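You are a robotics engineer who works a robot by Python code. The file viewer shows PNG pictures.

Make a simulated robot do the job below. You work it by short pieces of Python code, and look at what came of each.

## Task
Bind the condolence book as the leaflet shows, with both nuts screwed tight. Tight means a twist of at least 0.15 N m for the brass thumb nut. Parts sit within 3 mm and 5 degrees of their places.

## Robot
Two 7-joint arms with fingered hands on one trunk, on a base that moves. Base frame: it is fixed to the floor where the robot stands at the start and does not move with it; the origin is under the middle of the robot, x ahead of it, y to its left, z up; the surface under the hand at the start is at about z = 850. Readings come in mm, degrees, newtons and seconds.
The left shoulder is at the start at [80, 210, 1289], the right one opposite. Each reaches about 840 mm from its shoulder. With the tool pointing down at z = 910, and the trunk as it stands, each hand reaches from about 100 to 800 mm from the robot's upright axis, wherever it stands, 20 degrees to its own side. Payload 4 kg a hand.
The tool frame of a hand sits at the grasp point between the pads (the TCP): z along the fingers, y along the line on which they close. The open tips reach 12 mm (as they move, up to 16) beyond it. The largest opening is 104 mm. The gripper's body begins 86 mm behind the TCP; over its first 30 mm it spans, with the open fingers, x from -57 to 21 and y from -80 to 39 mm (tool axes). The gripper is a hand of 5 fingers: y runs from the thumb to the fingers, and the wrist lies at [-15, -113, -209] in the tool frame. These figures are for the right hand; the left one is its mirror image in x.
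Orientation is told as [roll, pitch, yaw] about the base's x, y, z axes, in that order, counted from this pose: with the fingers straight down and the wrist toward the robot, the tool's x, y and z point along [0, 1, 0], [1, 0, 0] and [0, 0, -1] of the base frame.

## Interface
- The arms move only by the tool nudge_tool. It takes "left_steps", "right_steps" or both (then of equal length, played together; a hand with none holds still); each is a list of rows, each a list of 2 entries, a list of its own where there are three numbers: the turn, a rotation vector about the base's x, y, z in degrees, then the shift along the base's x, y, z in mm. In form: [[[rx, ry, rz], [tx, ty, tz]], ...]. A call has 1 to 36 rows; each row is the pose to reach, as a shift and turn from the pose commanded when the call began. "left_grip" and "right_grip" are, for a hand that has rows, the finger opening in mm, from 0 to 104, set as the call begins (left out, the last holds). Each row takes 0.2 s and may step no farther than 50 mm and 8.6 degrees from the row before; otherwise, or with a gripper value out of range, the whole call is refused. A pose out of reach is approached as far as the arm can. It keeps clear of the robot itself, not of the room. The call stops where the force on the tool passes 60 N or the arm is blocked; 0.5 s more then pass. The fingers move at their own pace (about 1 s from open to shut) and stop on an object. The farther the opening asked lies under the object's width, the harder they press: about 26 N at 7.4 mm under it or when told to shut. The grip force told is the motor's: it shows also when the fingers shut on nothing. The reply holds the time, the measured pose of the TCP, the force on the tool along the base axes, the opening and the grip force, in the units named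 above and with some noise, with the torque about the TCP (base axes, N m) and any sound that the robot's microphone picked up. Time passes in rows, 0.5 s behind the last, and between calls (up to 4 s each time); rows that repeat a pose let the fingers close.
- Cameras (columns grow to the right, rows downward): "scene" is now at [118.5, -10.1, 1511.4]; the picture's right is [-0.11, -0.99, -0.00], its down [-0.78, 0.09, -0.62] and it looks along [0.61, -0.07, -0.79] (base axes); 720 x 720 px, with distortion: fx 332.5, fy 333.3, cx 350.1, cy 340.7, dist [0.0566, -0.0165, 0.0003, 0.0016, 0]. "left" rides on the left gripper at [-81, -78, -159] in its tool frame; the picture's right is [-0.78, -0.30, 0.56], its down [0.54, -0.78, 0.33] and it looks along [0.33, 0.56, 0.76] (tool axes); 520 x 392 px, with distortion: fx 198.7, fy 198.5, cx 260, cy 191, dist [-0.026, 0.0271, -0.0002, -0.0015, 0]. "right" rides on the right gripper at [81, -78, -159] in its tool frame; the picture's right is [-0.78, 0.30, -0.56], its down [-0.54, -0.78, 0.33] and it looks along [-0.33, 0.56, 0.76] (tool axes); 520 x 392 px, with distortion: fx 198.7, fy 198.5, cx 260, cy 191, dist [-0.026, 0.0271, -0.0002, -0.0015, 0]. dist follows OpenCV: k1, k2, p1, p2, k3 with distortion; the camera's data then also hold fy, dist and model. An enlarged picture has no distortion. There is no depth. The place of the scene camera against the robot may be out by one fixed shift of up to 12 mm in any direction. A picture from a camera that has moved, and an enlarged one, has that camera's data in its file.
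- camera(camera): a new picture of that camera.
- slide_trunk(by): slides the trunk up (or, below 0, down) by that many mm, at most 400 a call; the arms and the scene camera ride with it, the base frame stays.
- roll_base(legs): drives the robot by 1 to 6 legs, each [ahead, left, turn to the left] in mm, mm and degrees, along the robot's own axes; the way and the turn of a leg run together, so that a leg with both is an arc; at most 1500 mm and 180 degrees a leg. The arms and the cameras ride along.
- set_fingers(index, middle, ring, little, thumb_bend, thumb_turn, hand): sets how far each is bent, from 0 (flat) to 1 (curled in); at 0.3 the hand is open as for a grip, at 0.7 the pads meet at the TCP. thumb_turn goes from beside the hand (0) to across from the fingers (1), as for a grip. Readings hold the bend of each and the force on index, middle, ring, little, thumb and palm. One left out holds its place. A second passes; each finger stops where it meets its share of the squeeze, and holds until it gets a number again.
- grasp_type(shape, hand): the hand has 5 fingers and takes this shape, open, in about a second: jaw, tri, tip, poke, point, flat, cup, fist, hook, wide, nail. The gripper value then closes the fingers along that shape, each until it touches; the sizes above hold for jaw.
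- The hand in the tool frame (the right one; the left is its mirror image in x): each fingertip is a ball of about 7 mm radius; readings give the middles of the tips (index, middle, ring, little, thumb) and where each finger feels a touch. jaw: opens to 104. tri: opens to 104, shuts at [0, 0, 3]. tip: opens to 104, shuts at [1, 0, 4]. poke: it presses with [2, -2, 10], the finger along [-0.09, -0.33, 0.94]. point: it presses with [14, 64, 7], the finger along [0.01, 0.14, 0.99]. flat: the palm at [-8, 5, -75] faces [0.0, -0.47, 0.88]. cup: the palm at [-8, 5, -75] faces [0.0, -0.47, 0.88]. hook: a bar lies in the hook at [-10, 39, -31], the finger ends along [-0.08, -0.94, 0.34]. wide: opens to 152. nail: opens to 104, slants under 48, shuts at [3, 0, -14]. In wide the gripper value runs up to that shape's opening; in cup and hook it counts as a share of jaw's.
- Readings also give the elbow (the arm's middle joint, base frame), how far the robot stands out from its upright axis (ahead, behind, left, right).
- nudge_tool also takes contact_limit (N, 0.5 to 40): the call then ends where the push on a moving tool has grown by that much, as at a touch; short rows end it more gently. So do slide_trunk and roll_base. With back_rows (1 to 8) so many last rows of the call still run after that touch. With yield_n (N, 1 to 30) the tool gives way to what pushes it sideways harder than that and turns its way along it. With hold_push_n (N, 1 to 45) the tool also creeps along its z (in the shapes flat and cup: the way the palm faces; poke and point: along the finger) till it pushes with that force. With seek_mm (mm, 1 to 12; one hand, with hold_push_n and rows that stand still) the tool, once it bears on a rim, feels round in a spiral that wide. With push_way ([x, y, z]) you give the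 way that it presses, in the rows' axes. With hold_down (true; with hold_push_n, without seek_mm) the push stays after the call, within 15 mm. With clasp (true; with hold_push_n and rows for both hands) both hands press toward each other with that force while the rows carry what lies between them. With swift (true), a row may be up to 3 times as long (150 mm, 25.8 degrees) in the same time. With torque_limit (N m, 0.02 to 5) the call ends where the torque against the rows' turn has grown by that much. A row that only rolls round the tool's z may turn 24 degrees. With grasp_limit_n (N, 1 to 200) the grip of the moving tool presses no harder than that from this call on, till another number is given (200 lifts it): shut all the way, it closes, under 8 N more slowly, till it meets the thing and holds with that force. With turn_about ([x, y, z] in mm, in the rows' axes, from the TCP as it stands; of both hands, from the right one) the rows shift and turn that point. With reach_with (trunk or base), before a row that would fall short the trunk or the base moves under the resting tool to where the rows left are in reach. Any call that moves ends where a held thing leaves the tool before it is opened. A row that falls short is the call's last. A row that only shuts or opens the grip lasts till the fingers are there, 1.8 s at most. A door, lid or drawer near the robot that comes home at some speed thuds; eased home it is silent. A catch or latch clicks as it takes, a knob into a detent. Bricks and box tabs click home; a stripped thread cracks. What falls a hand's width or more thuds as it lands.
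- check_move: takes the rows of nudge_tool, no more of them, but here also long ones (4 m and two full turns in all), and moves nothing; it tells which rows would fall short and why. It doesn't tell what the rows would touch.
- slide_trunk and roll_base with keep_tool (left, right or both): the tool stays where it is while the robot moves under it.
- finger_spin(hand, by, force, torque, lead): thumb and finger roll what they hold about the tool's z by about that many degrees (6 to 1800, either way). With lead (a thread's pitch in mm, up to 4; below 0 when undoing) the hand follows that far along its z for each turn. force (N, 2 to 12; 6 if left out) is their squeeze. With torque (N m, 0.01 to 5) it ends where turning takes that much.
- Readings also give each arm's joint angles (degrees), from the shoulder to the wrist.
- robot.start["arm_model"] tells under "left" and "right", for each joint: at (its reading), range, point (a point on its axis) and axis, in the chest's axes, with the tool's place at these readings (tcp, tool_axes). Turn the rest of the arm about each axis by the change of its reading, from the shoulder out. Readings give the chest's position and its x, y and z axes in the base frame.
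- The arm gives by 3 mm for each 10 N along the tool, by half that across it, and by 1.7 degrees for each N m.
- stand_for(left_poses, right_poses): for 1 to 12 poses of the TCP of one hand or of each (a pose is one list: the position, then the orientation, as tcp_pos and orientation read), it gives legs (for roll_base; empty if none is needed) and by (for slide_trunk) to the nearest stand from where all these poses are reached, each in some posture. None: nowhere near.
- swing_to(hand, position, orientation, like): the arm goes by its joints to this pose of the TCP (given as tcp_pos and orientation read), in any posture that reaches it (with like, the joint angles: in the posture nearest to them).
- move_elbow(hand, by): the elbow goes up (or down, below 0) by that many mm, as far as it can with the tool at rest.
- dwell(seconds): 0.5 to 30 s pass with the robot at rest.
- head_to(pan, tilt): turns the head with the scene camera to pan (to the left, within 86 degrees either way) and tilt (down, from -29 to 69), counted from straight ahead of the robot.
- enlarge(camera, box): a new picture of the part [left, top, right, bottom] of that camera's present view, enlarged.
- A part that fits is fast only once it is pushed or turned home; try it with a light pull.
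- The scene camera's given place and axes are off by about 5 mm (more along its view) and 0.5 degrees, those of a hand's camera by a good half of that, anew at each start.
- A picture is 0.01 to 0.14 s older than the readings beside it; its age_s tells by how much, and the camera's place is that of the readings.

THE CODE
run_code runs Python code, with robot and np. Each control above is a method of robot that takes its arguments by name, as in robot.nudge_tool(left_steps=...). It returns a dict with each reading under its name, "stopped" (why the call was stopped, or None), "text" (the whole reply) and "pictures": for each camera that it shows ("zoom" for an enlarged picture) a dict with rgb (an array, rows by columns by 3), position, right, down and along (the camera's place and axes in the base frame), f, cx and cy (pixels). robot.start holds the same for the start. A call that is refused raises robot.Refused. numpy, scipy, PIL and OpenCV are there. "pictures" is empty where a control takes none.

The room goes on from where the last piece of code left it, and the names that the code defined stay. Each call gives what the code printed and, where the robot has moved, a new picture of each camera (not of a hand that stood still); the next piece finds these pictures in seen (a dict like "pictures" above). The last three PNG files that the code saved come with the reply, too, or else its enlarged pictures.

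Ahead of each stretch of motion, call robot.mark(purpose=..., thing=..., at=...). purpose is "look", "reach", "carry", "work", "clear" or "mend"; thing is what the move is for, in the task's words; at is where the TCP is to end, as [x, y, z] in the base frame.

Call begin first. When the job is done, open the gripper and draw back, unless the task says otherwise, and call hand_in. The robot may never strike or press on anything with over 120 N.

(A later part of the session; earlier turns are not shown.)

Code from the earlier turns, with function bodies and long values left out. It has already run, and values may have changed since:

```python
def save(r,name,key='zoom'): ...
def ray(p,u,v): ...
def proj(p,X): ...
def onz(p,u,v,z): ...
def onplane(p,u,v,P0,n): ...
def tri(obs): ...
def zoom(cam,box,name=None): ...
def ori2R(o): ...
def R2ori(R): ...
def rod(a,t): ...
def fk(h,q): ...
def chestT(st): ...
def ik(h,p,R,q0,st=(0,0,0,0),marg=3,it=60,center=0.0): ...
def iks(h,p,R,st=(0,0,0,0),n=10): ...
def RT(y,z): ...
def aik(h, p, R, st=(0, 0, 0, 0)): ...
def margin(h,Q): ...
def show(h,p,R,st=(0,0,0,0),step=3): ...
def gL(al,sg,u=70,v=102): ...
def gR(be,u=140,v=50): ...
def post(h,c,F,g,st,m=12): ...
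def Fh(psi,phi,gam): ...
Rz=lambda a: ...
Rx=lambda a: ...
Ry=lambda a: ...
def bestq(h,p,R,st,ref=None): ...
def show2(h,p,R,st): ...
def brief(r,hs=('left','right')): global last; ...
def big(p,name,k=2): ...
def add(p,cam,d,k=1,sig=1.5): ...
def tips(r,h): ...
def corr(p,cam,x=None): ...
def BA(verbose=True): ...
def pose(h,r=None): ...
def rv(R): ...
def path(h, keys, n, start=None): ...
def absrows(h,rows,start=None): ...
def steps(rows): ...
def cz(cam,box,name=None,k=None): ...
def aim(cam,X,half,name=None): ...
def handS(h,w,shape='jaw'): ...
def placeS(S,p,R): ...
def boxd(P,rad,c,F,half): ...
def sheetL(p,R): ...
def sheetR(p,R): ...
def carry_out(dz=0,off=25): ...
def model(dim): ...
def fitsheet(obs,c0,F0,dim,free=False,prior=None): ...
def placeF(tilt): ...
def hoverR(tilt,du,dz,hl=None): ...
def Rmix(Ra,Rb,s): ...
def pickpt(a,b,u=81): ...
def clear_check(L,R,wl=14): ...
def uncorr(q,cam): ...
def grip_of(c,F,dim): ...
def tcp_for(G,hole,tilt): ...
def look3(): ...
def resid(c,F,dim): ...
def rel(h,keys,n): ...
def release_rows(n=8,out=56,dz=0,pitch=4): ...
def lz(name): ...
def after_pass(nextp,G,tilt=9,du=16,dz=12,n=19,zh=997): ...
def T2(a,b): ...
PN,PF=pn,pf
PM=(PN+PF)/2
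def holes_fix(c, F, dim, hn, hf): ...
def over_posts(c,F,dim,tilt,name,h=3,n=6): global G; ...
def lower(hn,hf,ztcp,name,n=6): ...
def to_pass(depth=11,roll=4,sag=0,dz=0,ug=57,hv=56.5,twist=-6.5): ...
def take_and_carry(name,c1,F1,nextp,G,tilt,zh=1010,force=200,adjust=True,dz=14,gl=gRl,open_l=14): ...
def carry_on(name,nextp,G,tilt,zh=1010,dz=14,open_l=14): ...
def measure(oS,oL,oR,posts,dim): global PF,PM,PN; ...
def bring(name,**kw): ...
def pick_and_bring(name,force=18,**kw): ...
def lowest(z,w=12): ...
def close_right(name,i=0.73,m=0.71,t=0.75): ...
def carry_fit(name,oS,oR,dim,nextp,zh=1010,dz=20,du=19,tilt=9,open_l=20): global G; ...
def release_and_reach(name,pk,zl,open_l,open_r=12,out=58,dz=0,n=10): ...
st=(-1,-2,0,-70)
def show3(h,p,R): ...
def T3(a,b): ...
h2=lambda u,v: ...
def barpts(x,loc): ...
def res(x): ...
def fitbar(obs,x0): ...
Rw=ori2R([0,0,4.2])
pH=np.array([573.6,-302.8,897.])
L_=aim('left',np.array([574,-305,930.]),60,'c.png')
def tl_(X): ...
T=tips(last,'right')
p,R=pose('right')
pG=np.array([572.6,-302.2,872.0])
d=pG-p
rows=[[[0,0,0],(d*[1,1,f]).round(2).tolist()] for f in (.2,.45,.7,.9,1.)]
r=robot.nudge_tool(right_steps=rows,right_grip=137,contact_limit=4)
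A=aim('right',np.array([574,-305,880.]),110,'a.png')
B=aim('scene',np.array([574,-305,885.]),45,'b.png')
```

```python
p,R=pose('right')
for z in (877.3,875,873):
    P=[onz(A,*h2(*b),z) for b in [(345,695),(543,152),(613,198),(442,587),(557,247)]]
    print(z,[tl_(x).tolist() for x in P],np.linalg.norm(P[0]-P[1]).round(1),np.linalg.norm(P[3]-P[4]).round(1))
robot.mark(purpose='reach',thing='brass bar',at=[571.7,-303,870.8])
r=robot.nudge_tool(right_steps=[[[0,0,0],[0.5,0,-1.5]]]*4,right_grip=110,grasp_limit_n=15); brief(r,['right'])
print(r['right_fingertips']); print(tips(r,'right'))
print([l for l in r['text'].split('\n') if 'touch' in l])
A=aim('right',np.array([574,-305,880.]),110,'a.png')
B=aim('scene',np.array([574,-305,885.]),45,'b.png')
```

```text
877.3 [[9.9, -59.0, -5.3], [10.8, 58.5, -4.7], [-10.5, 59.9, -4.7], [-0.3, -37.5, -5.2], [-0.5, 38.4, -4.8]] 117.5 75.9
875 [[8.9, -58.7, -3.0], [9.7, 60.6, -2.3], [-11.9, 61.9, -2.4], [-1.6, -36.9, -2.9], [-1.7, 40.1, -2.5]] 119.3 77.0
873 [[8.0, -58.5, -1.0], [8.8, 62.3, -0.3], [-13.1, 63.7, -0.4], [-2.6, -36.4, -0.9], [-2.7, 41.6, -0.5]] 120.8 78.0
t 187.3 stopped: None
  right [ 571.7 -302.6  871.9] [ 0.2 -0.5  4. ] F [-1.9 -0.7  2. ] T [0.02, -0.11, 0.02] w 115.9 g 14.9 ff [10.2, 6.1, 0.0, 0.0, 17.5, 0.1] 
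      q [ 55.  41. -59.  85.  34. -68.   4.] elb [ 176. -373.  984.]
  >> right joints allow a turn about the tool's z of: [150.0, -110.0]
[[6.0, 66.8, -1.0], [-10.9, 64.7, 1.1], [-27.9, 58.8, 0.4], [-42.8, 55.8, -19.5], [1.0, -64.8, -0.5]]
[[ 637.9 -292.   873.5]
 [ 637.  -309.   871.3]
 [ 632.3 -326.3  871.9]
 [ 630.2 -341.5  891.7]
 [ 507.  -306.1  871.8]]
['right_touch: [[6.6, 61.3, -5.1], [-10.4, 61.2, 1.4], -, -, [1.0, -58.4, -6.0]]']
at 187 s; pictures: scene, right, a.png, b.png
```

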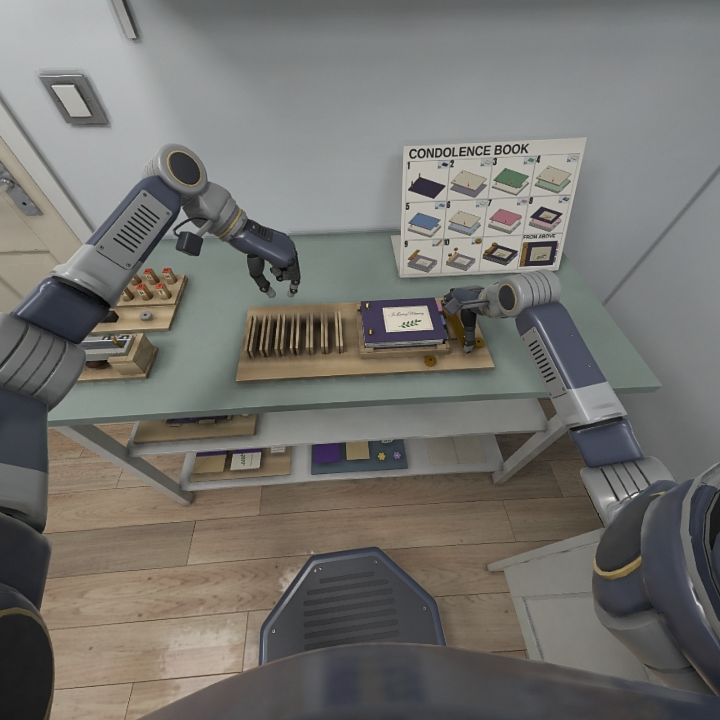

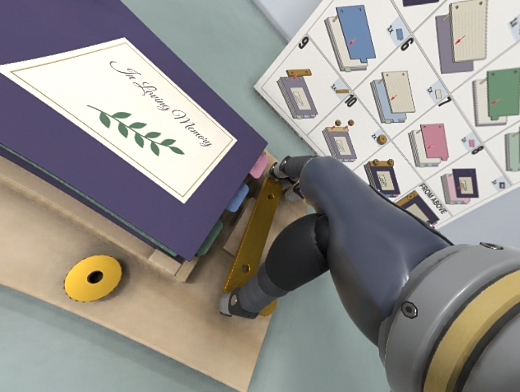

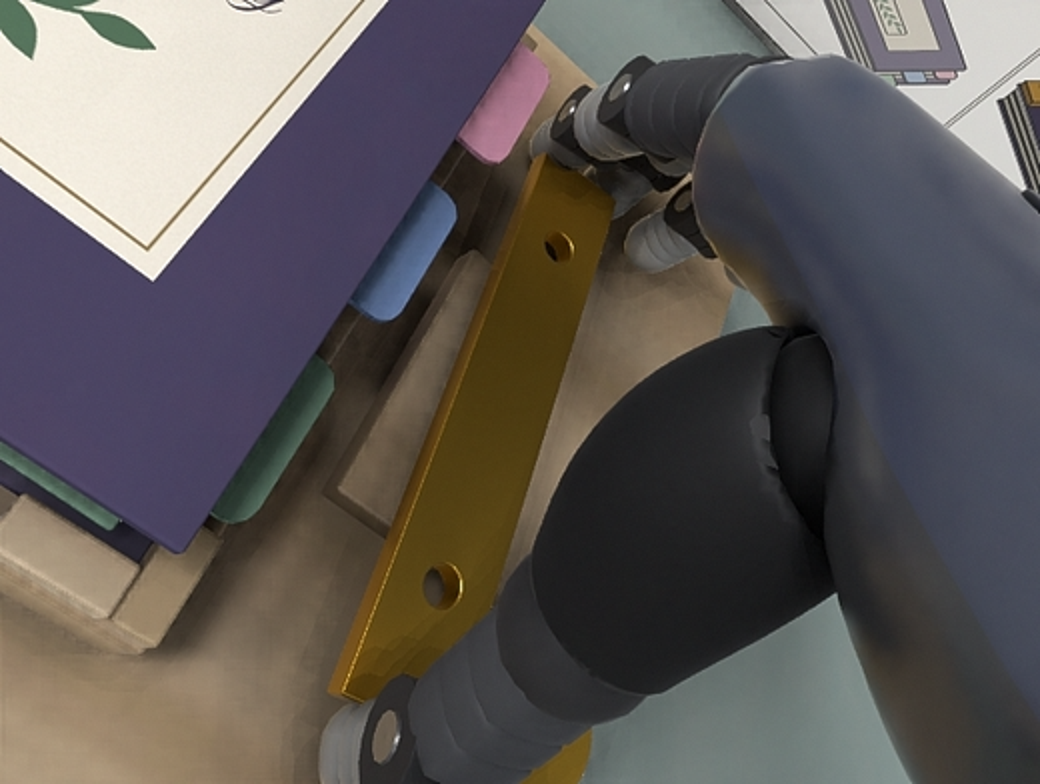

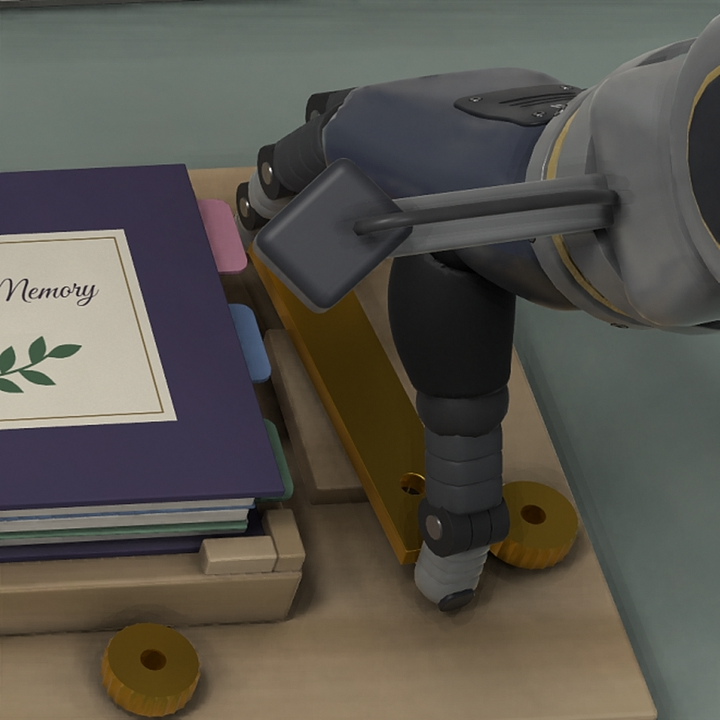

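```python
p,R=pose('right')
Rp=ori2R([0,0,-3.1]); gB=np.array([-0.7,0.7,-0.5])
pT=PM+[0,0,9]-Rp@gB; print(pT)
rows=path('right',[(2,p+[0,0,10],R),(5,p+[0,8,55],R),(8,np.array([577,-215,946.]),Rmix(R,Rp,.5)),(14,pT,Rp)],14)
print(robot.check_move(right_steps=rows)['text'])
robot.mark(purpose='carry',thing='brass bar',at=pT.round(1).tolist())
r=robot.nudge_tool(right_steps=rows); brief(r,['right'])
print(r['right_fingertips']); print([l for l in r['text'].split('\n') if 'touch' in l])
B1=aim('scene',PM+[0,0,5],40,'a.png'); B2=aim('left',PM+[0,0,5],60,'b.png'); B3=aim('right',PM+[-15,0,5],100,'c.png')
```

```text
[ 581.7 -102.4  936. ]
every row is in reach
right fingertips at the last pose, as now bent (base frame): [[649.0, -100.0, 936.0], [647.0, -117.0, 934.0], [639.0, -133.0, 935.0], [636.0, -148.0, 954.0], [518.0, -98.0, 936.0]]
t 191.0 stopped: stopped in row 14 (right hand): the held thing left the tool; the commanded pose is now the measured one
  right [ 582.2 -100.9  935.4] [-0.2  0.3 -3. ] F [ 0.5 -0.2 -0.5] T [-0.03, -0.01, 0.03] w 109.8 g 0.0 ff [0.1, 0.1, 0.0, 0.1, 0.0, 0.1] 
      q [ 23.  51. -59.  88.  20. -86.  44.] elb [ 284. -313. 1023.]
  >> right joints allow a turn about the tool's z of: [120.0, -130.0]
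  >> stopped in row 14 (right hand): the held thing left the tool; the commanded pose is now the measured one
[[5.9, 58.6, 2.2], [-11.6, 61.1, 2.5], [-27.6, 62.4, -0.9], [-43.0, 60.1, -21.4], [-0.4, -62.7, 0.1]]
[]
at 191 s; pictures: scene, right, a.png, b.png, c.png
```

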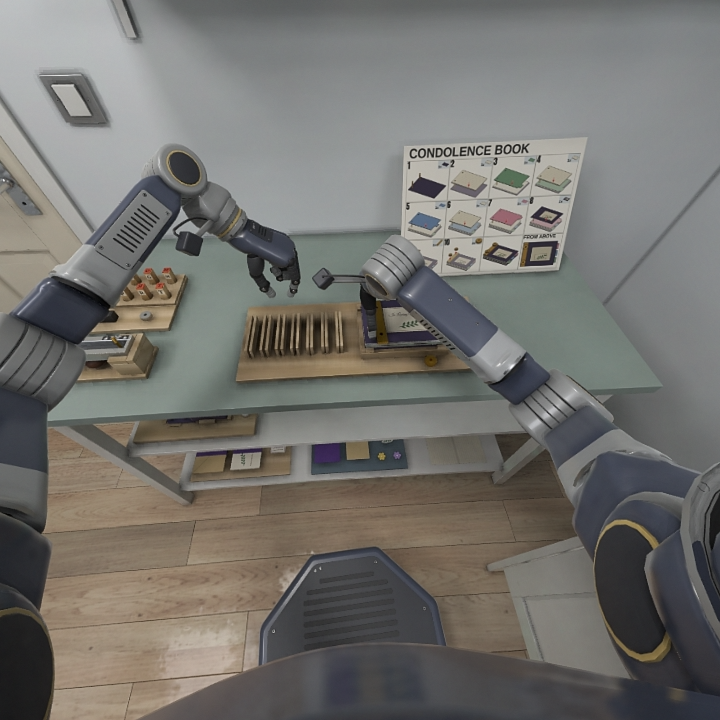

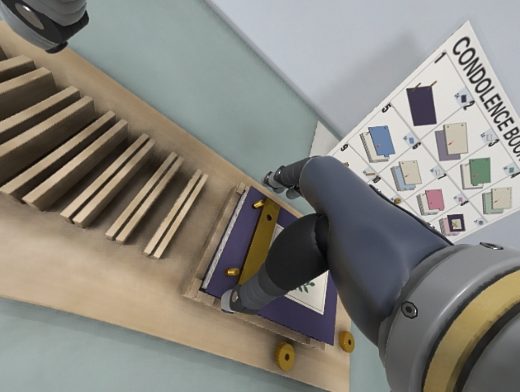

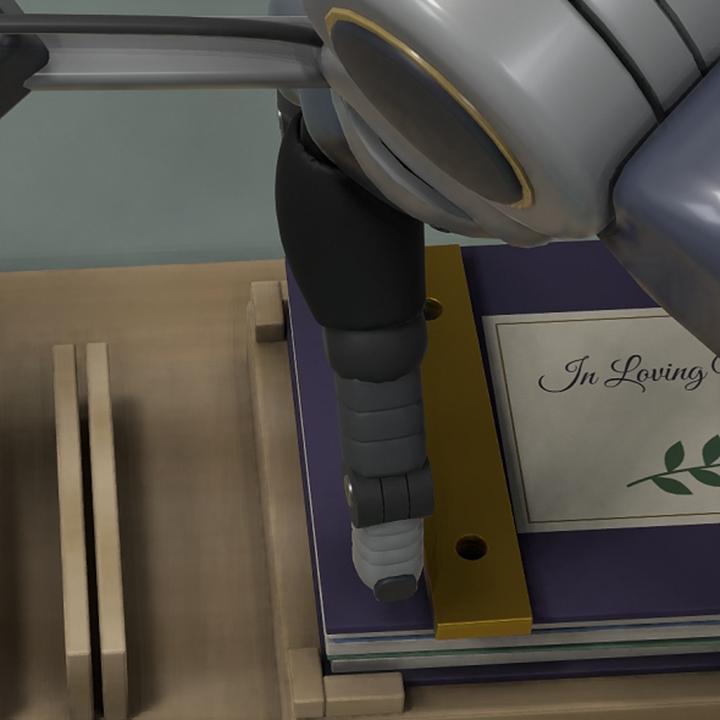

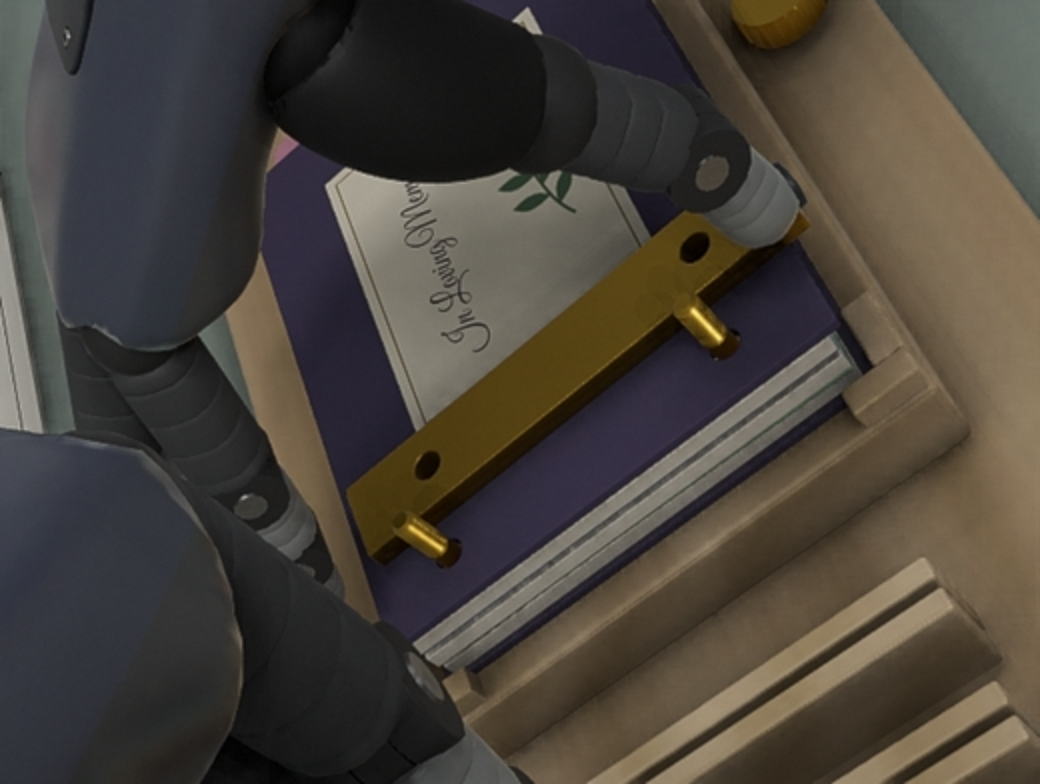

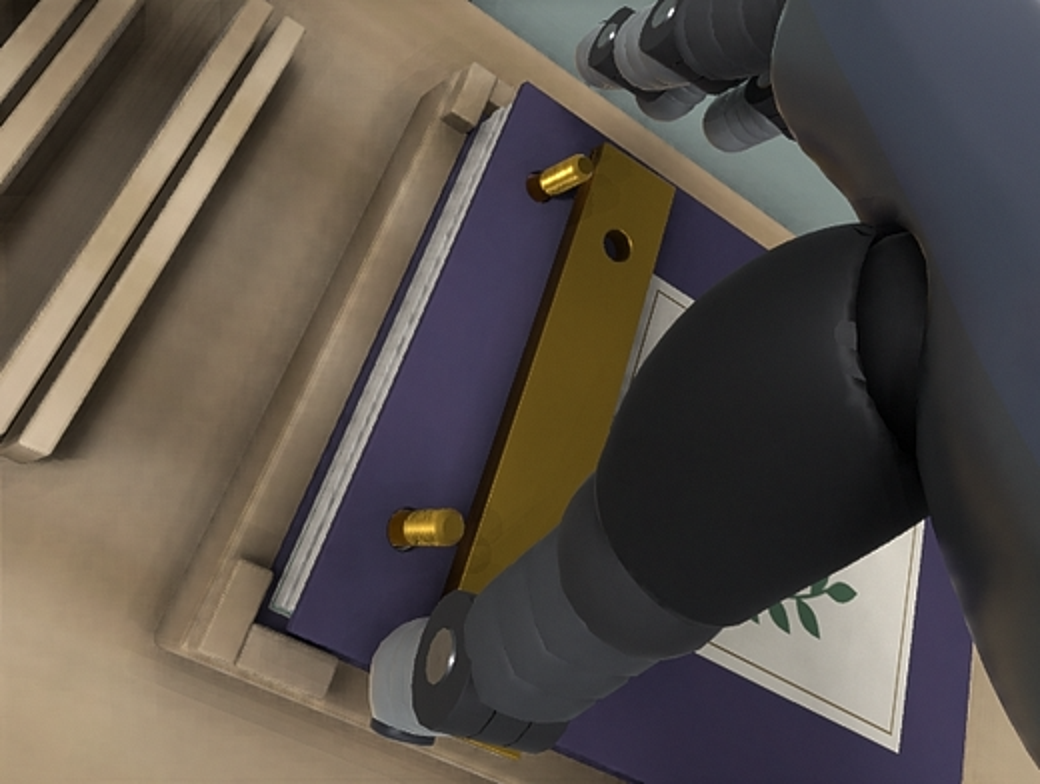

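```python
print('hole N',T2((471,547),(694,247)))
print('hole F',T2((432,308),(427,464)), tri([(B2,*h2(427,464)),(B3,*h2(618,245))]))
print('far right',T2((459,245),(347,491)), tri([(B2,*h2(347,491)),(B3,*h2(676,187))]))
print('far left',tri([(B2,*h2(369,553)),(B3,*h2(606,143))]))
print('near left',T2((439,623),(807,224)))
print('post N',tri([(B2,*h2(684,304)),(B3,*h2(450,526))]),'post F',tri([(B2,*h2(400,521)),(B3,*h2(584,167))]))
print('cover hole N',tri([(B2,*h2(726,343)),(B3,*h2(405,529))]),'cover hole F',tri([(B2,*h2(448,551)),(B3,*h2(541,186))]))
print('cover near-left',T2((324,622),(840,326)),tri([(B2,*h2(840,326)),(B3,*h2(289,627))]))
print(PN,PF)
print(proj(B2,[PN,PF])*2,proj(B3,[PN,PF])*2)
def show3l(p,R):
    Q,E,W=aik('left',p,R,st); ok=(Q[:,1]>0)&(E[:,1]>150)&(margin('left',Q)>10)&(Q[:,5]<0)
    print(np.array(p),'wrist',W.round()); o=np.argsort(E[ok][:,2])
    for q,e in list(zip(Q[ok][o],E[ok][o]))[::3]: print('     ',q.round(0),'elb',e.round(0),'m',round(margin('left',q)))
show3l([577,-123,905.],ori2R([0,0,-93]))
for yaw in (45,60,75,90): show3('right',[523.8,-337.5,877.],ori2R([0,0,yaw]))
```

```text
hole N (array([ 537.4, -122.2,  916.3]), [0.6, 0.6])
hole F (array([ 614.2, -125.5,  915.3]), [0.0, 0.0]) (array([ 613.8, -125.6,  914.6]), [0.7, 0.7])
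far right (array([ 635.2, -135.8,  915.3]), [0.1, 0.1]) (array([ 635.8, -137.5,  913.6]), [0.3, 0.3])
far left (array([ 635.8, -115.5,  914.4]), [0.7, 0.7])
near left (array([ 517. , -110.8,  913.2]), [0.9, 0.9])
post N (array([ 543.8, -100.7,  926.3]), [0.9, 0.9]) post F (array([ 621.3, -107. ,  923.7]), [0.9, 0.9])
cover hole N (array([542.9, -99.6, 911.3]), [0.7, 0.7]) cover hole F (array([ 619.9, -105.4,  909.2]), [0.6, 0.6])
cover near-left (array([523.4, -85.6, 909.7]), [0.5, 0.5]) (array([522.5, -86.5, 908. ]), [0.7, 0.7])
[ 544.4 -101.2  927.7] [ 620.3 -105.1  927.2]
[[681.4 298.1]
 [399.6 516.7]] [[459.6 517.8]
 [587.5 158.7]]
[ 577. -123.  905.] wrist [ 598.  -10. 1114.]
      [-14.  68. -38.  28.  68. -74. -67.] elb [ 347.  154. 1093.] m 26
      [-11.  71. -56.  28.  85. -70. -66.] elb [ 359.  171. 1113.] m 26
      [ -9.  75. -74.  28. 103. -66. -66.] elb [ 368.  182. 1138.] m 26
      [ -9.  80. -92.  28. 121. -62. -68.] elb [ 375.  184. 1166.] m 26
      [  -9.   84. -109.   28.  140.  -59.  -71.] elb [ 378.  178. 1194.] m 24
[ 523.8 -337.5  877. ] wrist [ 454. -428. 1086.]
      [ 31.  35.  -1.  75.  36. -97. -66.] elb [ 216. -291.  964.] m 18
      [ 43.  37. -20.  75.  46. -93. -61.] elb [ 196. -328.  969.] m 22
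      [ 57.  43. -46.  75.  60. -84. -54.] elb [ 173. -381.  990.] m 31
      [ 66.  52. -66.  75.  74. -74. -50.] elb [ 159. -428. 1028.] m 41
      [ 69.  62. -82.  75.  88. -63. -48.] elb [ 156. -464. 1078.] m 38
      [ 69.  73. -96.  75. 103. -52. -49.] elb [ 163. -487. 1135.] m 38
      [  67.   84. -110.   75.  121.  -42.  -55.] elb [ 181. -493. 1194.] m 37
      [  62.   93. -124.   75.  144.  -34.  -66.] elb [ 207. -482. 1249.] m 20
      [  43.   37.  -20.   75. -134.   93.  119.] elb [ 196. -328.  969.] m 22
      [  57.   43.  -46.   75. -120.   84.  126.] elb [ 173. -381.  990.] m 31
      [  66.   52.  -66.   75. -106.   74.  130.] elb [ 159. -428. 1028.] m 41
      [ 69.  62. -82.  75. -92.  63. 132.] elb [ 156. -464. 1078.] m 38
      [ 69.  73. -96.  75. -77.  52. 131.] elb [ 163. -487. 1135.] m 38
      [  67.   84. -110.   75.  -59.   42.  125.] elb [ 181. -493. 1194.] m 37
      [  62.   93. -124.   75.  -36.   34.  114.] elb [ 207. -482. 1249.] m 23
[ 523.8 -337.5  877. ] wrist [ 480. -443. 1086.]
      [ 41.  42. -19.  66.  50. -98. -75.] elb [ 217. -339.  985.] m 17
      [ 53.  47. -43.  66.  66. -90. -69.] elb [ 196. -387. 1006.] m 25
      [ 61.  55. -63.  66.  81. -81. -67.] elb [ 183. -429. 1041.] m 34
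      [ 64.  64. -80.  66.  96. -71. -66.] elb [ 180. -461. 1087.] m 43
      [ 65.  74. -95.  66. 112. -62. -69.] elb [ 186. -480. 1139.] m 42
      [  63.   84. -110.   66.  131.  -53.  -75.] elb [ 202. -484. 1193.] m 33
      [  41.   42.  -19.   66. -130.   98.  105.] elb [ 217. -339.  985.] m 17
      [  53.   47.  -43.   66. -114.   90.  111.] elb [ 196. -387. 1006.] m 25
      [ 61.  55. -63.  66. -99.  81. 113.] elb [ 183. -429. 1041.] m 34
      [ 64.  64. -80.  66. -84.  71. 114.] elb [ 180. -461. 1087.] m 43
      [ 65.  74. -95.  66. -68.  62. 111.] elb [ 186. -480. 1139.] m 42
      [  63.   84. -110.   66.  -49.   53.  105.] elb [ 202. -484. 1193.] m 37
      [  58.   92. -125.   66.  -28.   47.   95.] elb [ 225. -473. 1243.] m 22
[ 523.8 -337.5  877. ] wrist [ 509. -451. 1086.]
      [ 45.  50. -34.  57.  63. -99. -85.] elb [ 227. -374. 1015.] m 16
      [ 53.  56. -54.  57.  79. -91. -83.] elb [ 214. -413. 1042.] m 24
      [ 57.  63. -72.  57.  95. -83. -82.] elb [ 208. -444. 1081.] m 32
      [ 59.  72. -89.  57. 111. -75. -84.] elb [ 211. -465. 1126.] m 40
      [  58.   80. -104.   57.  129.  -67.  -89.] elb [ 222. -472. 1175.] m 35
      [  55.   88. -120.   57.  147.  -62.  -96.] elb [ 240. -465. 1221.] m 17
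      [  51.   54.  -48.   57. -106.   94.   97.] elb [ 217. -401. 1032.] m 21
      [ 56.  61. -66.  57. -90.  86.  98.] elb [ 209. -435. 1067.] m 29
      [ 59.  69. -83.  57. -74.  77.  97.] elb [ 209. -459. 1111.] m 38
      [ 58.  78. -99.  57. -57.  70.  93.] elb [ 218. -471. 1159.] m 45
      [  56.   86. -115.   57.  -39.   63.   87.] elb [ 234. -469. 1206.] m 32
      [  51.   93. -130.   57.  -19.   59.   79.] elb [ 255. -453. 1248.] m 17
[ 523.8 -337.5  877. ] wrist [ 539. -451. 1086.]
      [ 46.  60. -51.  47.  79. -99. -98.] elb [ 243. -404. 1058.] m 16
      [ 50.  66. -70.  47.  96. -92. -97.] elb [ 239. -431. 1091.] m 23
      [ 52.  73. -87.  47. 112. -85. -99.] elb [ 241. -448. 1130.] m 30
      [  51.   80. -103.   47.  129.  -79. -103.] elb [ 251. -454. 1172.] m 35
      [  49.   87. -119.   47.  147.  -74. -108.] elb [ 266. -447. 1212.] m 17
      [ 48.  61. -58.  47. -96.  97.  83.] elb [ 241. -414. 1068.] m 18
      [ 51.  68. -76.  47. -79.  90.  82.] elb [ 239. -438. 1104.] m 25
      [ 52.  75. -92.  47. -62.  83.  80.] elb [ 244. -451. 1144.] m 32
      [  51.   82. -109.   47.  -45.   77.   76.] elb [ 255. -453. 1186.] m 38
      [  47.   89. -125.   47.  -27.   73.   70.] elb [ 272. -443. 1224.] m 22
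at 191 s; pictures: none, as the robot has not moved
```

```python
robot.mark(purpose='mend',thing='brass bar',at=[576,-124,940])
r=robot.grasp_type(shape='nail',hand='left'); brief(r,['left']); print(r['left_fingertips'])
pr,Rr_=pose('right'); pl,Rl_=pose('left')
RN2=ori2R([0,0,60]); pN2=np.array([523.8,-337.6,945.])
RLb=ori2R([0,0,-92.7]); pLb=np.array([578.8,-124.1,940.])
rowsR=path('right',[(2,pr+[0,-8,12],Rmix(Rr_,RN2,.05)),(12,pN2,RN2)],13)
rowsL=path('left',[(2,pl+[0,-4,0],Rl_),(8,pLb+[3,60,30],RLb),(13,pLb,RLb)],13)
aR=absrows('right',rowsR); aL=absrows('left',rowsL)
SR=handS('right',110); SL_=handS('left',104,'tip')
print([round(float((np.linalg.norm(placeS(SR,*a)[0][:,None]-placeS(SL_,*b)[0][None],axis=2)-SR[:,3][:,None]-SL_[:,3][None]).min())) for a,b in zip(aR,aL)])
print(robot.check_move(left_steps=rowsL,right_steps=rowsR)['text'])
```

```text
t 191.9 stopped: None
  left [ 585.8   71.1 1010.3] [ -0.2   0.2 -93.3] F [ 0.3 -1.1  0.2] T [-0.01, 0.02, 0.04] w 97.2 g 0.0 ff [0.0, 0.0, 0.1, 0.0, 0.0, 0.0] 
      q [ 20.  78. -63.  51.  97. -87. -65.] elb [ 352.  323. 1150.]
[[0.0, 57.1, 3.3], [7.5, -3.8, -47.8], [25.3, -7.2, -55.3], [36.1, -8.9, -62.9], [-0.4, -59.4, 1.7]]
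[57, 64, 73, 87, 90, 84, 80, 83, 89, 94, 94, 90, 86]
every row is in reach
left fingertips at the last pose, as now bent (base frame): [[576.0, -182.0, 937.0], [586.0, -121.0, 988.0], [604.0, -119.0, 995.0], [615.0, -117.0, 1002.0], [581.0, -66.0, 938.0]]
right fingertips at the last pose, as now bent (base frame): [[548.0, -284.0, 943.0], [564.0, -291.0, 943.0], [579.0, -299.0, 946.0], [591.0, -308.0, 966.0], [493.0, -392.0, 945.0]]
at 192 s; pictures: scene, left
```

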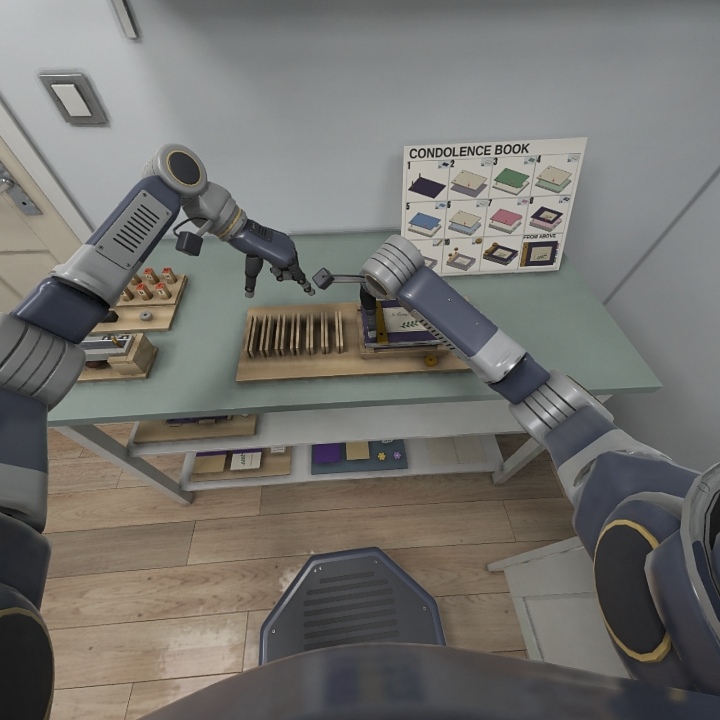

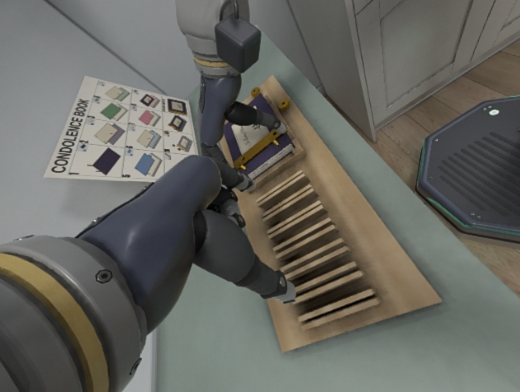

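```python
robot.mark(purpose='mend',thing='brass bar',at=pLb.tolist())
r=robot.nudge_tool(left_steps=rowsL,right_steps=rowsR,left_grip=32); brief(r)
print(r['left_fingertips'],r['left_bend']); print(tips(r,'left'))
cb=np.array([575.8,-123.9,915])
B1=aim('scene',cb+[0,0,20],35,'a.png'); B2=aim('left',cb+[0,0,10],75,'b.png'); B3=aim('right',cb+[0,0,25],45,'c.png')
```

```text
t 195.0 stopped: None
  left [ 577.4 -125.1  940.3] [  0.    0.3 -92.9] F [ 1.1 -0.3  0.6] T [-0.01, 0.01, -0.01] w 32.5 g 0.1 ff [0.0, 0.0, 0.0, 0.1, 0.1, 0.1] 
      q [ -8.  76. -64.  33.  92. -71. -60.] elb [ 370.  185. 1136.]
  right [ 525.1 -339.1  945.6] [-0.2  0.1 59.8] F [-0.6 -0.5 -0.4] T [0.02, -0.01, -0.01] w 110.2 g 0.1 ff [0.0, 0.1, 0.0, 0.0, 0.0, 0.0] 
      q [ 58.  57. -52.  72.  78. -91. -60.] elb [ 194. -428. 1048.]
  >> left joints allow a turn about the tool's z of: [10.0, -150.0]
  >> right joints allow a turn about the tool's z of: [130.0, -110.0]
[[-2.1, 22.9, -14.1], [8.6, -4.2, -47.0], [25.3, -7.2, -55.3], [36.1, -8.9, -62.9], [-0.7, -24.5, -15.5]] [0.7, 0.93, 0.95, 0.96, 0.5, 1.0]
[[ 574.1 -147.9  954.3]
 [ 586.2 -121.6  987.3]
 [ 603.  -119.5  995.6]
 [ 613.9 -118.4 1003.2]
 [ 577.9 -100.7  955.9]]
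at 195 s; pictures: scene, right, left, a.png, b.png, c.png
```

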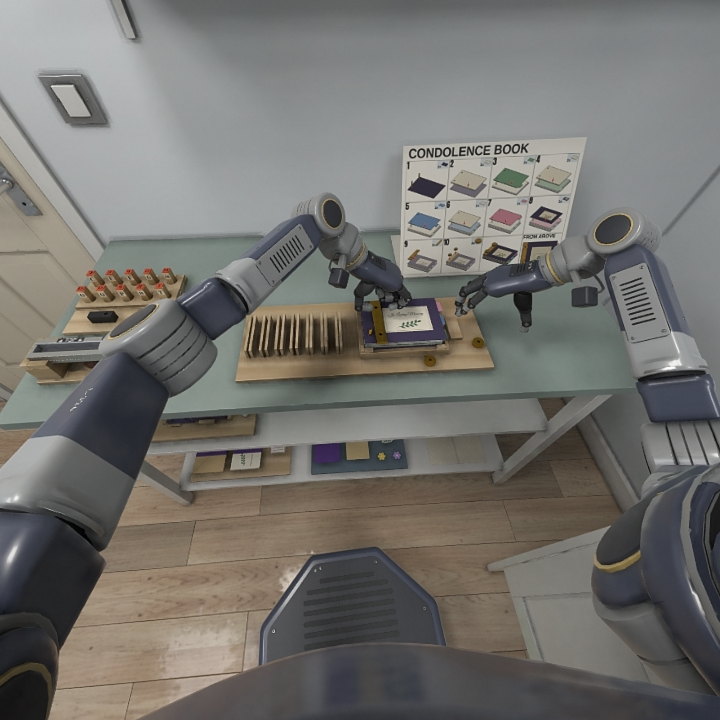

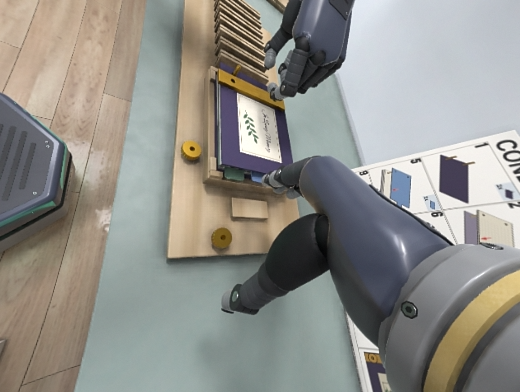

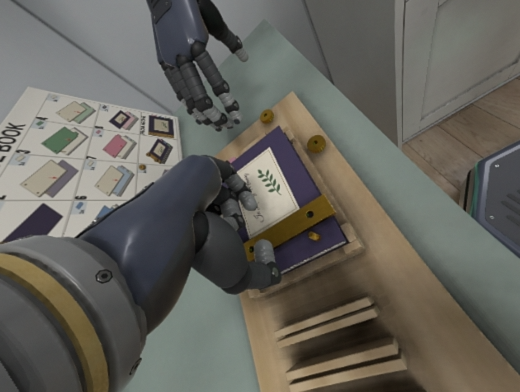

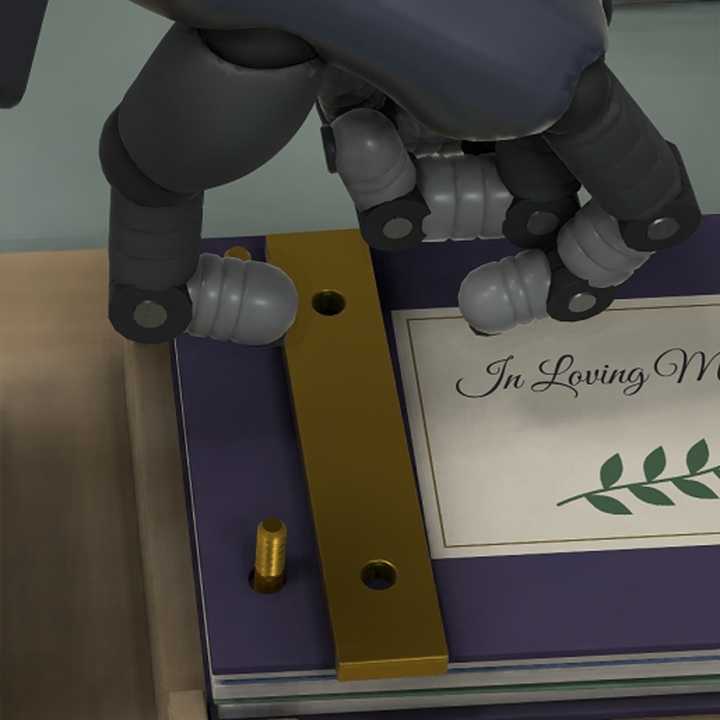

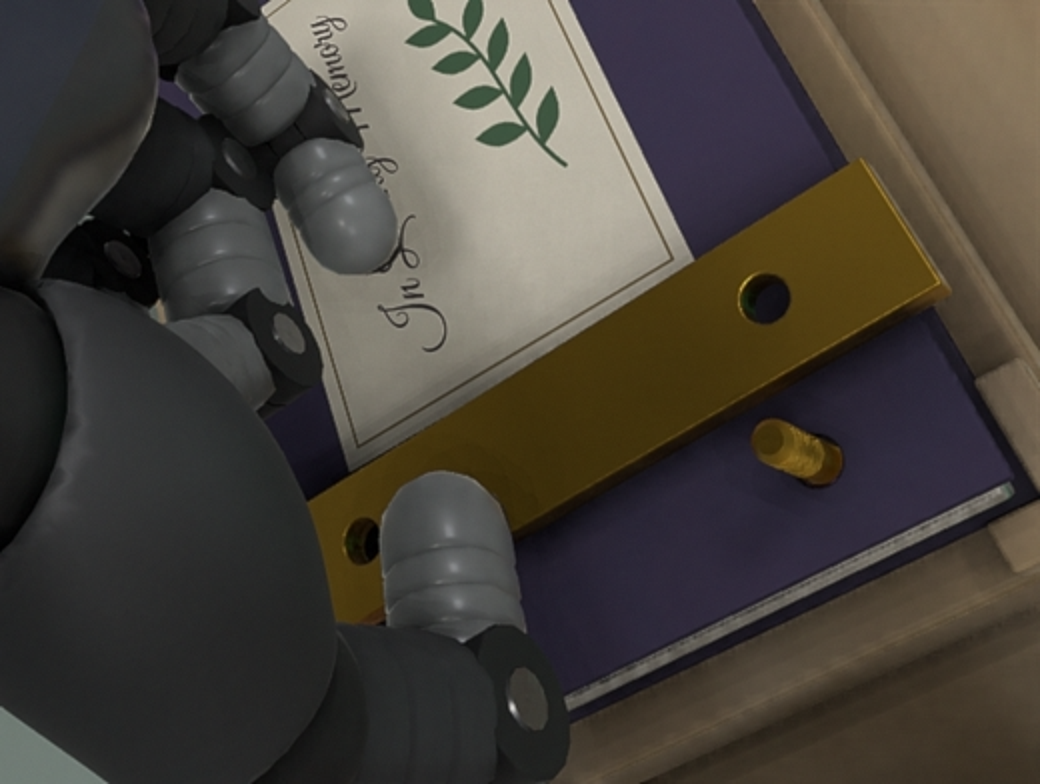

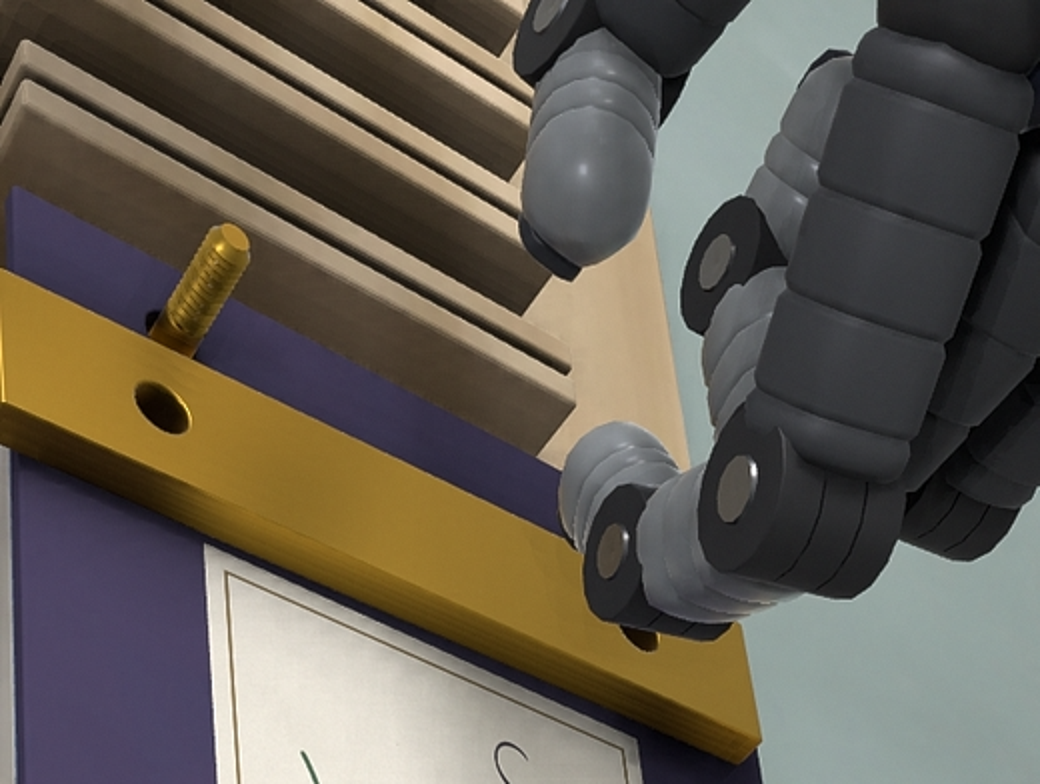

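```python
hN,e1=T2((379,574),(764,298)); hF,e2=T2((329,302),(368,541)); print(hN,e1,hF,e2)
print('post N',T2((272,524),(772,438)),tri([(B1,272,524),(B3,*h2(233,238))]))
th,e=T2((257,299),(442,530)); ix,e_=T2((497,297),(345,218)); print('thumb',th,e,'index',ix,e_)
print('corners',T2((337,662),(944,284)),T2((447,656),(863,160)))
print('bar mid',(hN+hF)/2,'tips mid',(th+ix)/2)
```

```text
[ 540.2 -122.8  911.7] [0.3, 0.3] [ 617.9 -125.   910.4] [0.6, 0.6]
post N (array([ 546.9, -101.1,  922.5]), [0.5, 0.5]) (array([ 544.2, -100.9,  926.6]), [0.4, 0.4])
thumb [ 583.2 -102.7  950.6] [0.1, 0.1] index [ 580.5 -151.9  948.7] [0.6, 0.6]
corners (array([ 517.8, -110.2,  912.9]), [0.5, 0.5]) (array([ 517.4, -132.6,  912. ]), [0.4, 0.4])
bar mid [ 579.  -123.9  911.1] tips mid [ 581.9 -127.3  949.7]
at 195 s; pictures: none, as the robot has not moved
```

```python
T=tips(last,'left')[[0,4]]
print('scene proj',proj(B1,T).round(),'seen (497,297),(257,299)')
print('left proj',(proj(B2,T)*2).round(),'seen (345,218),(442,530)')
print('right proj',(proj(B3,T)*2).round(),'seen (612,475),(588,203)')
for n,P,uv,zs in [('scene',B1,[(379,574),(329,302),(272,524),(497,297),(257,299)],None),('left',B2,[h2(764,298),h2(368,541),h2(772,438),h2(345,218),h2(442,530)],None),('right',B3,[h2(163,407),h2(640,632),h2(233,238),h2(612,475),h2(588,203)],None)]:
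    print(n,[onz(P,*q,z).round(1).tolist() for q,z in zip(uv,[915.3,915.3,927,954.3,955.9])])
print('scene+right', tri([(B1,379,574),(B3,*h2(163,407))]),tri([(B1,329,302),(B3,*h2(640,632))]),tri([(B1,497,297),(B3,*h2(612,475))]),tri([(B1,257,299),(B3,*h2(588,203))]))
```

```text
scene proj [[487. 300.]
 [252. 300.]] seen (497,297),(257,299)
left proj [[367. 204.]
 [458. 519.]] seen (345,218),(442,530)
right proj [[606. 457.]
 [581. 164.]] seen (612,475),(588,203)
scene [[537.5, -122.4, 915.3], [613.9, -124.5, 915.3], [543.4, -100.8, 927.0], [574.7, -150.0, 954.3], [578.1, -101.7, 955.9]]
left [[539.4, -120.9, 915.3], [614.6, -122.3, 915.3], [545.7, -99.1, 927.0], [578.3, -148.4, 954.3], [580.5, -100.6, 955.9]]
right [[538.7, -120.1, 915.3], [614.9, -123.4, 915.3], [544.4, -101.1, 927.0], [574.5, -150.5, 954.3], [577.8, -107.3, 955.9]]
scene+right (array([ 537.3, -122.1,  916.5]), [0.5, 0.5]) (array([ 613.9, -124.4,  915.8]), [0.4, 0.4]) (array([ 574.8, -150. ,  954. ]), [0.0, 0.0]) (array([ 580.9, -102.2,  953. ]), [0.0, 0.0])
at 195 s; pictures: none, as the robot has not moved
```

```python
p,R=pose('left'); pD=p+[-1.2,2.0,0]; pD[2]=907.5
robot.mark(purpose='reach',thing='brass bar',at=[round(pD[0],1),round(pD[1],1),904.])
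r=robot.nudge_tool(left_steps=path('left',[(4,pD,R)],4)); brief(r,['left'])
Z=[[0,0,0],[0,0,0]]
r=robot.nudge_tool(left_steps=[Z]*3,hold_push_n=3); brief(r,['left'])
print(r['left_fingertips'][0],r['left_fingertips'][4]); print([l for l in r['text'].split('\n') if 'left_touch' in l])
B1=aim('scene',cb+[0,0,5],30,'a.png'); B2=aim('left',cb+[-10,0,0],60,'b.png')
```

```text
t 196.2 stopped: None
  left [ 577.  -124.2  907.3] [  0.    0.3 -92.9] F [-0.5 -0.5 -0.8] T [-0.03, 0.01, -0.01] w 32.5 g 0.0 ff [0.0, 0.0, 0.0, 0.1, 0.0, 0.0] 
      q [ -9.  73. -66.  31.  93. -68. -63.] elb [ 364.  184. 1123.]
  >> left joints allow a turn about the tool's z of: [10.0, -140.0]
t 197.2 stopped: None
  left [ 577.7 -122.8  903.6] [  0.2   0.1 -92.9] F [-0.5  0.   2.5] T [0.0, 0.04, 0.03] w 32.8 g 0.0 ff [2.7, 0.2, 0.0, 0.0, 0.0, 0.0] 
      q [ -9.  73. -66.  31.  93. -68. -64.] elb [ 362.  182. 1120.]
  >> left joints allow a turn about the tool's z of: [10.0, -140.0]
[-2.1, 22.9, -14.1] [-0.7, -24.5, -15.5]
['left_touch: [[-6.1, 18.9, -6.8], -, -, -, -]']
at 197 s; pictures: scene, left, a.png, b.png
```

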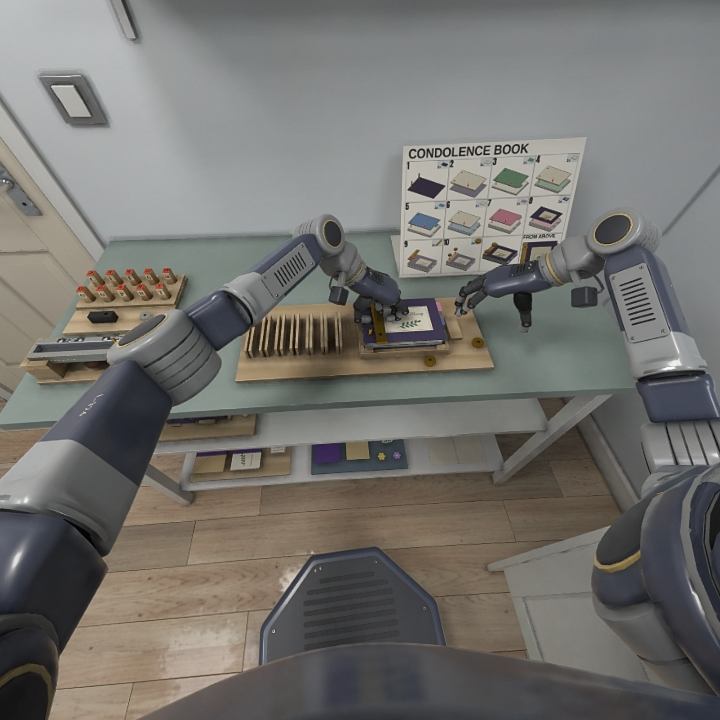

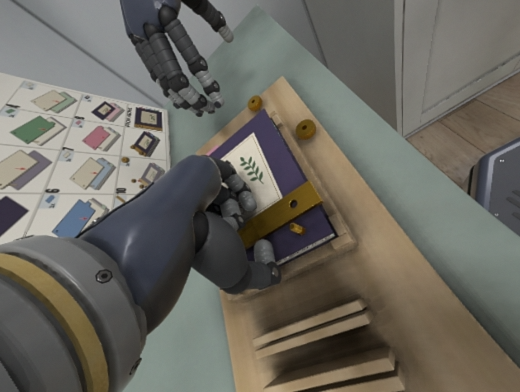

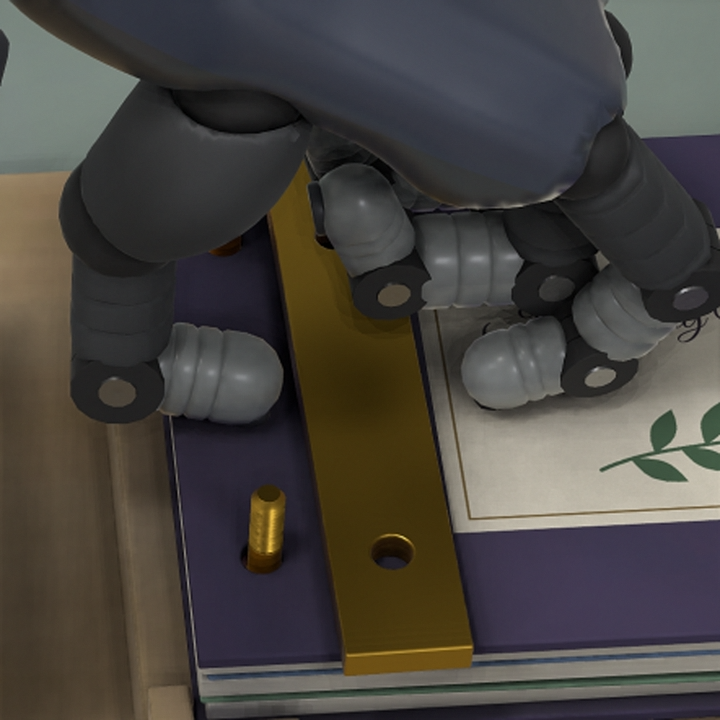

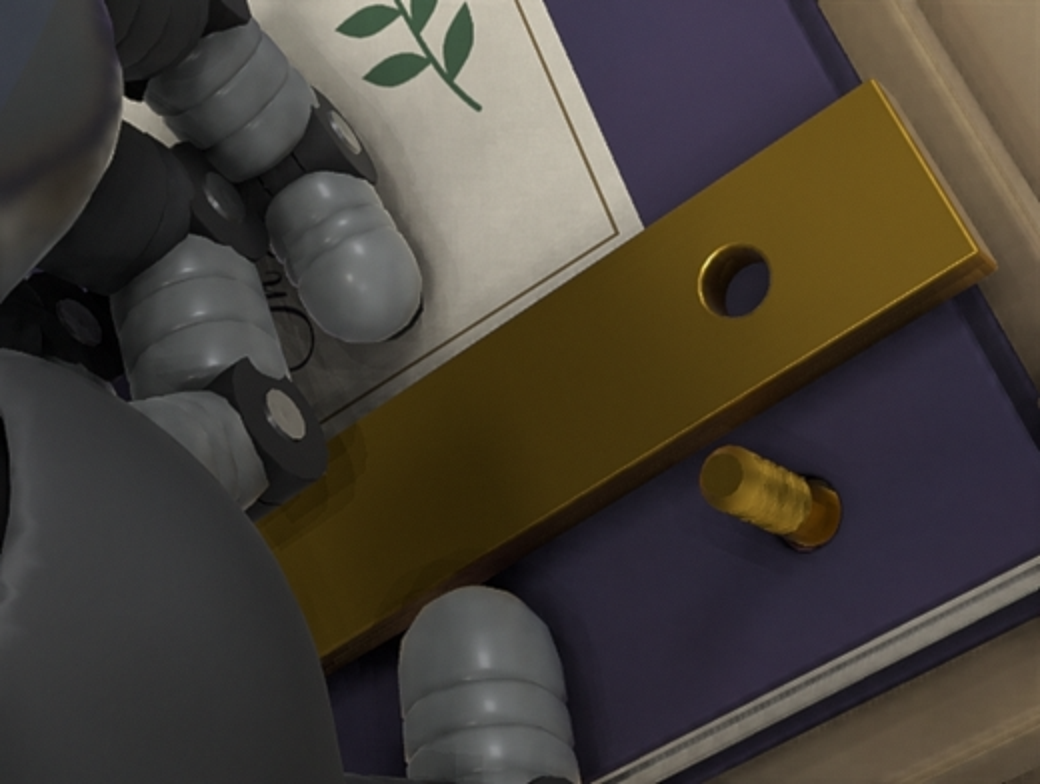

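```python
robot.mark(purpose='reach',thing='brass bar',at=last['left_tcp_pos'])
r=robot.nudge_tool(left_steps=[[[-1.3,0,0],[0,-0.3,-0.6]]]*5,left_grip=0,grasp_limit_n=8,hold_push_n=3); brief(r,['left'])
print(r['left_fingertips'][0],r['left_fingertips'][4]); print([l for l in r['text'].split('\n') if 'left_touch' in l])
B1=aim('scene',cb+[0,0,5],30,'a.png'); B2=aim('left',cb+[-10,0,0],60,'b.png')
```

```text
t 198.7 stopped: None
  left [ 578.1 -122.3  903.9] [  0.   -1.1 -92.8] F [0.8 0.1 2.8] T [0.0, 0.02, 0.0] w 17.1 g 7.6 ff [9.6, 0.0, 0.0, 0.1, 8.6, 0.0] 
      q [ -8.  72. -65.  31.  94. -67. -64.] elb [ 364.  186. 1118.]
  >> left joints allow a turn about the tool's z of: [10.0, -150.0]
[-2.1, 14.7, -13.7] [-1.7, -16.9, -15.3]
['left_touch: [[-1.3, 10.7, -9.6], -, -, -, [0.4, -12.3, -8.8]]']
at 199 s; pictures: scene, left, a.png, b.png
```

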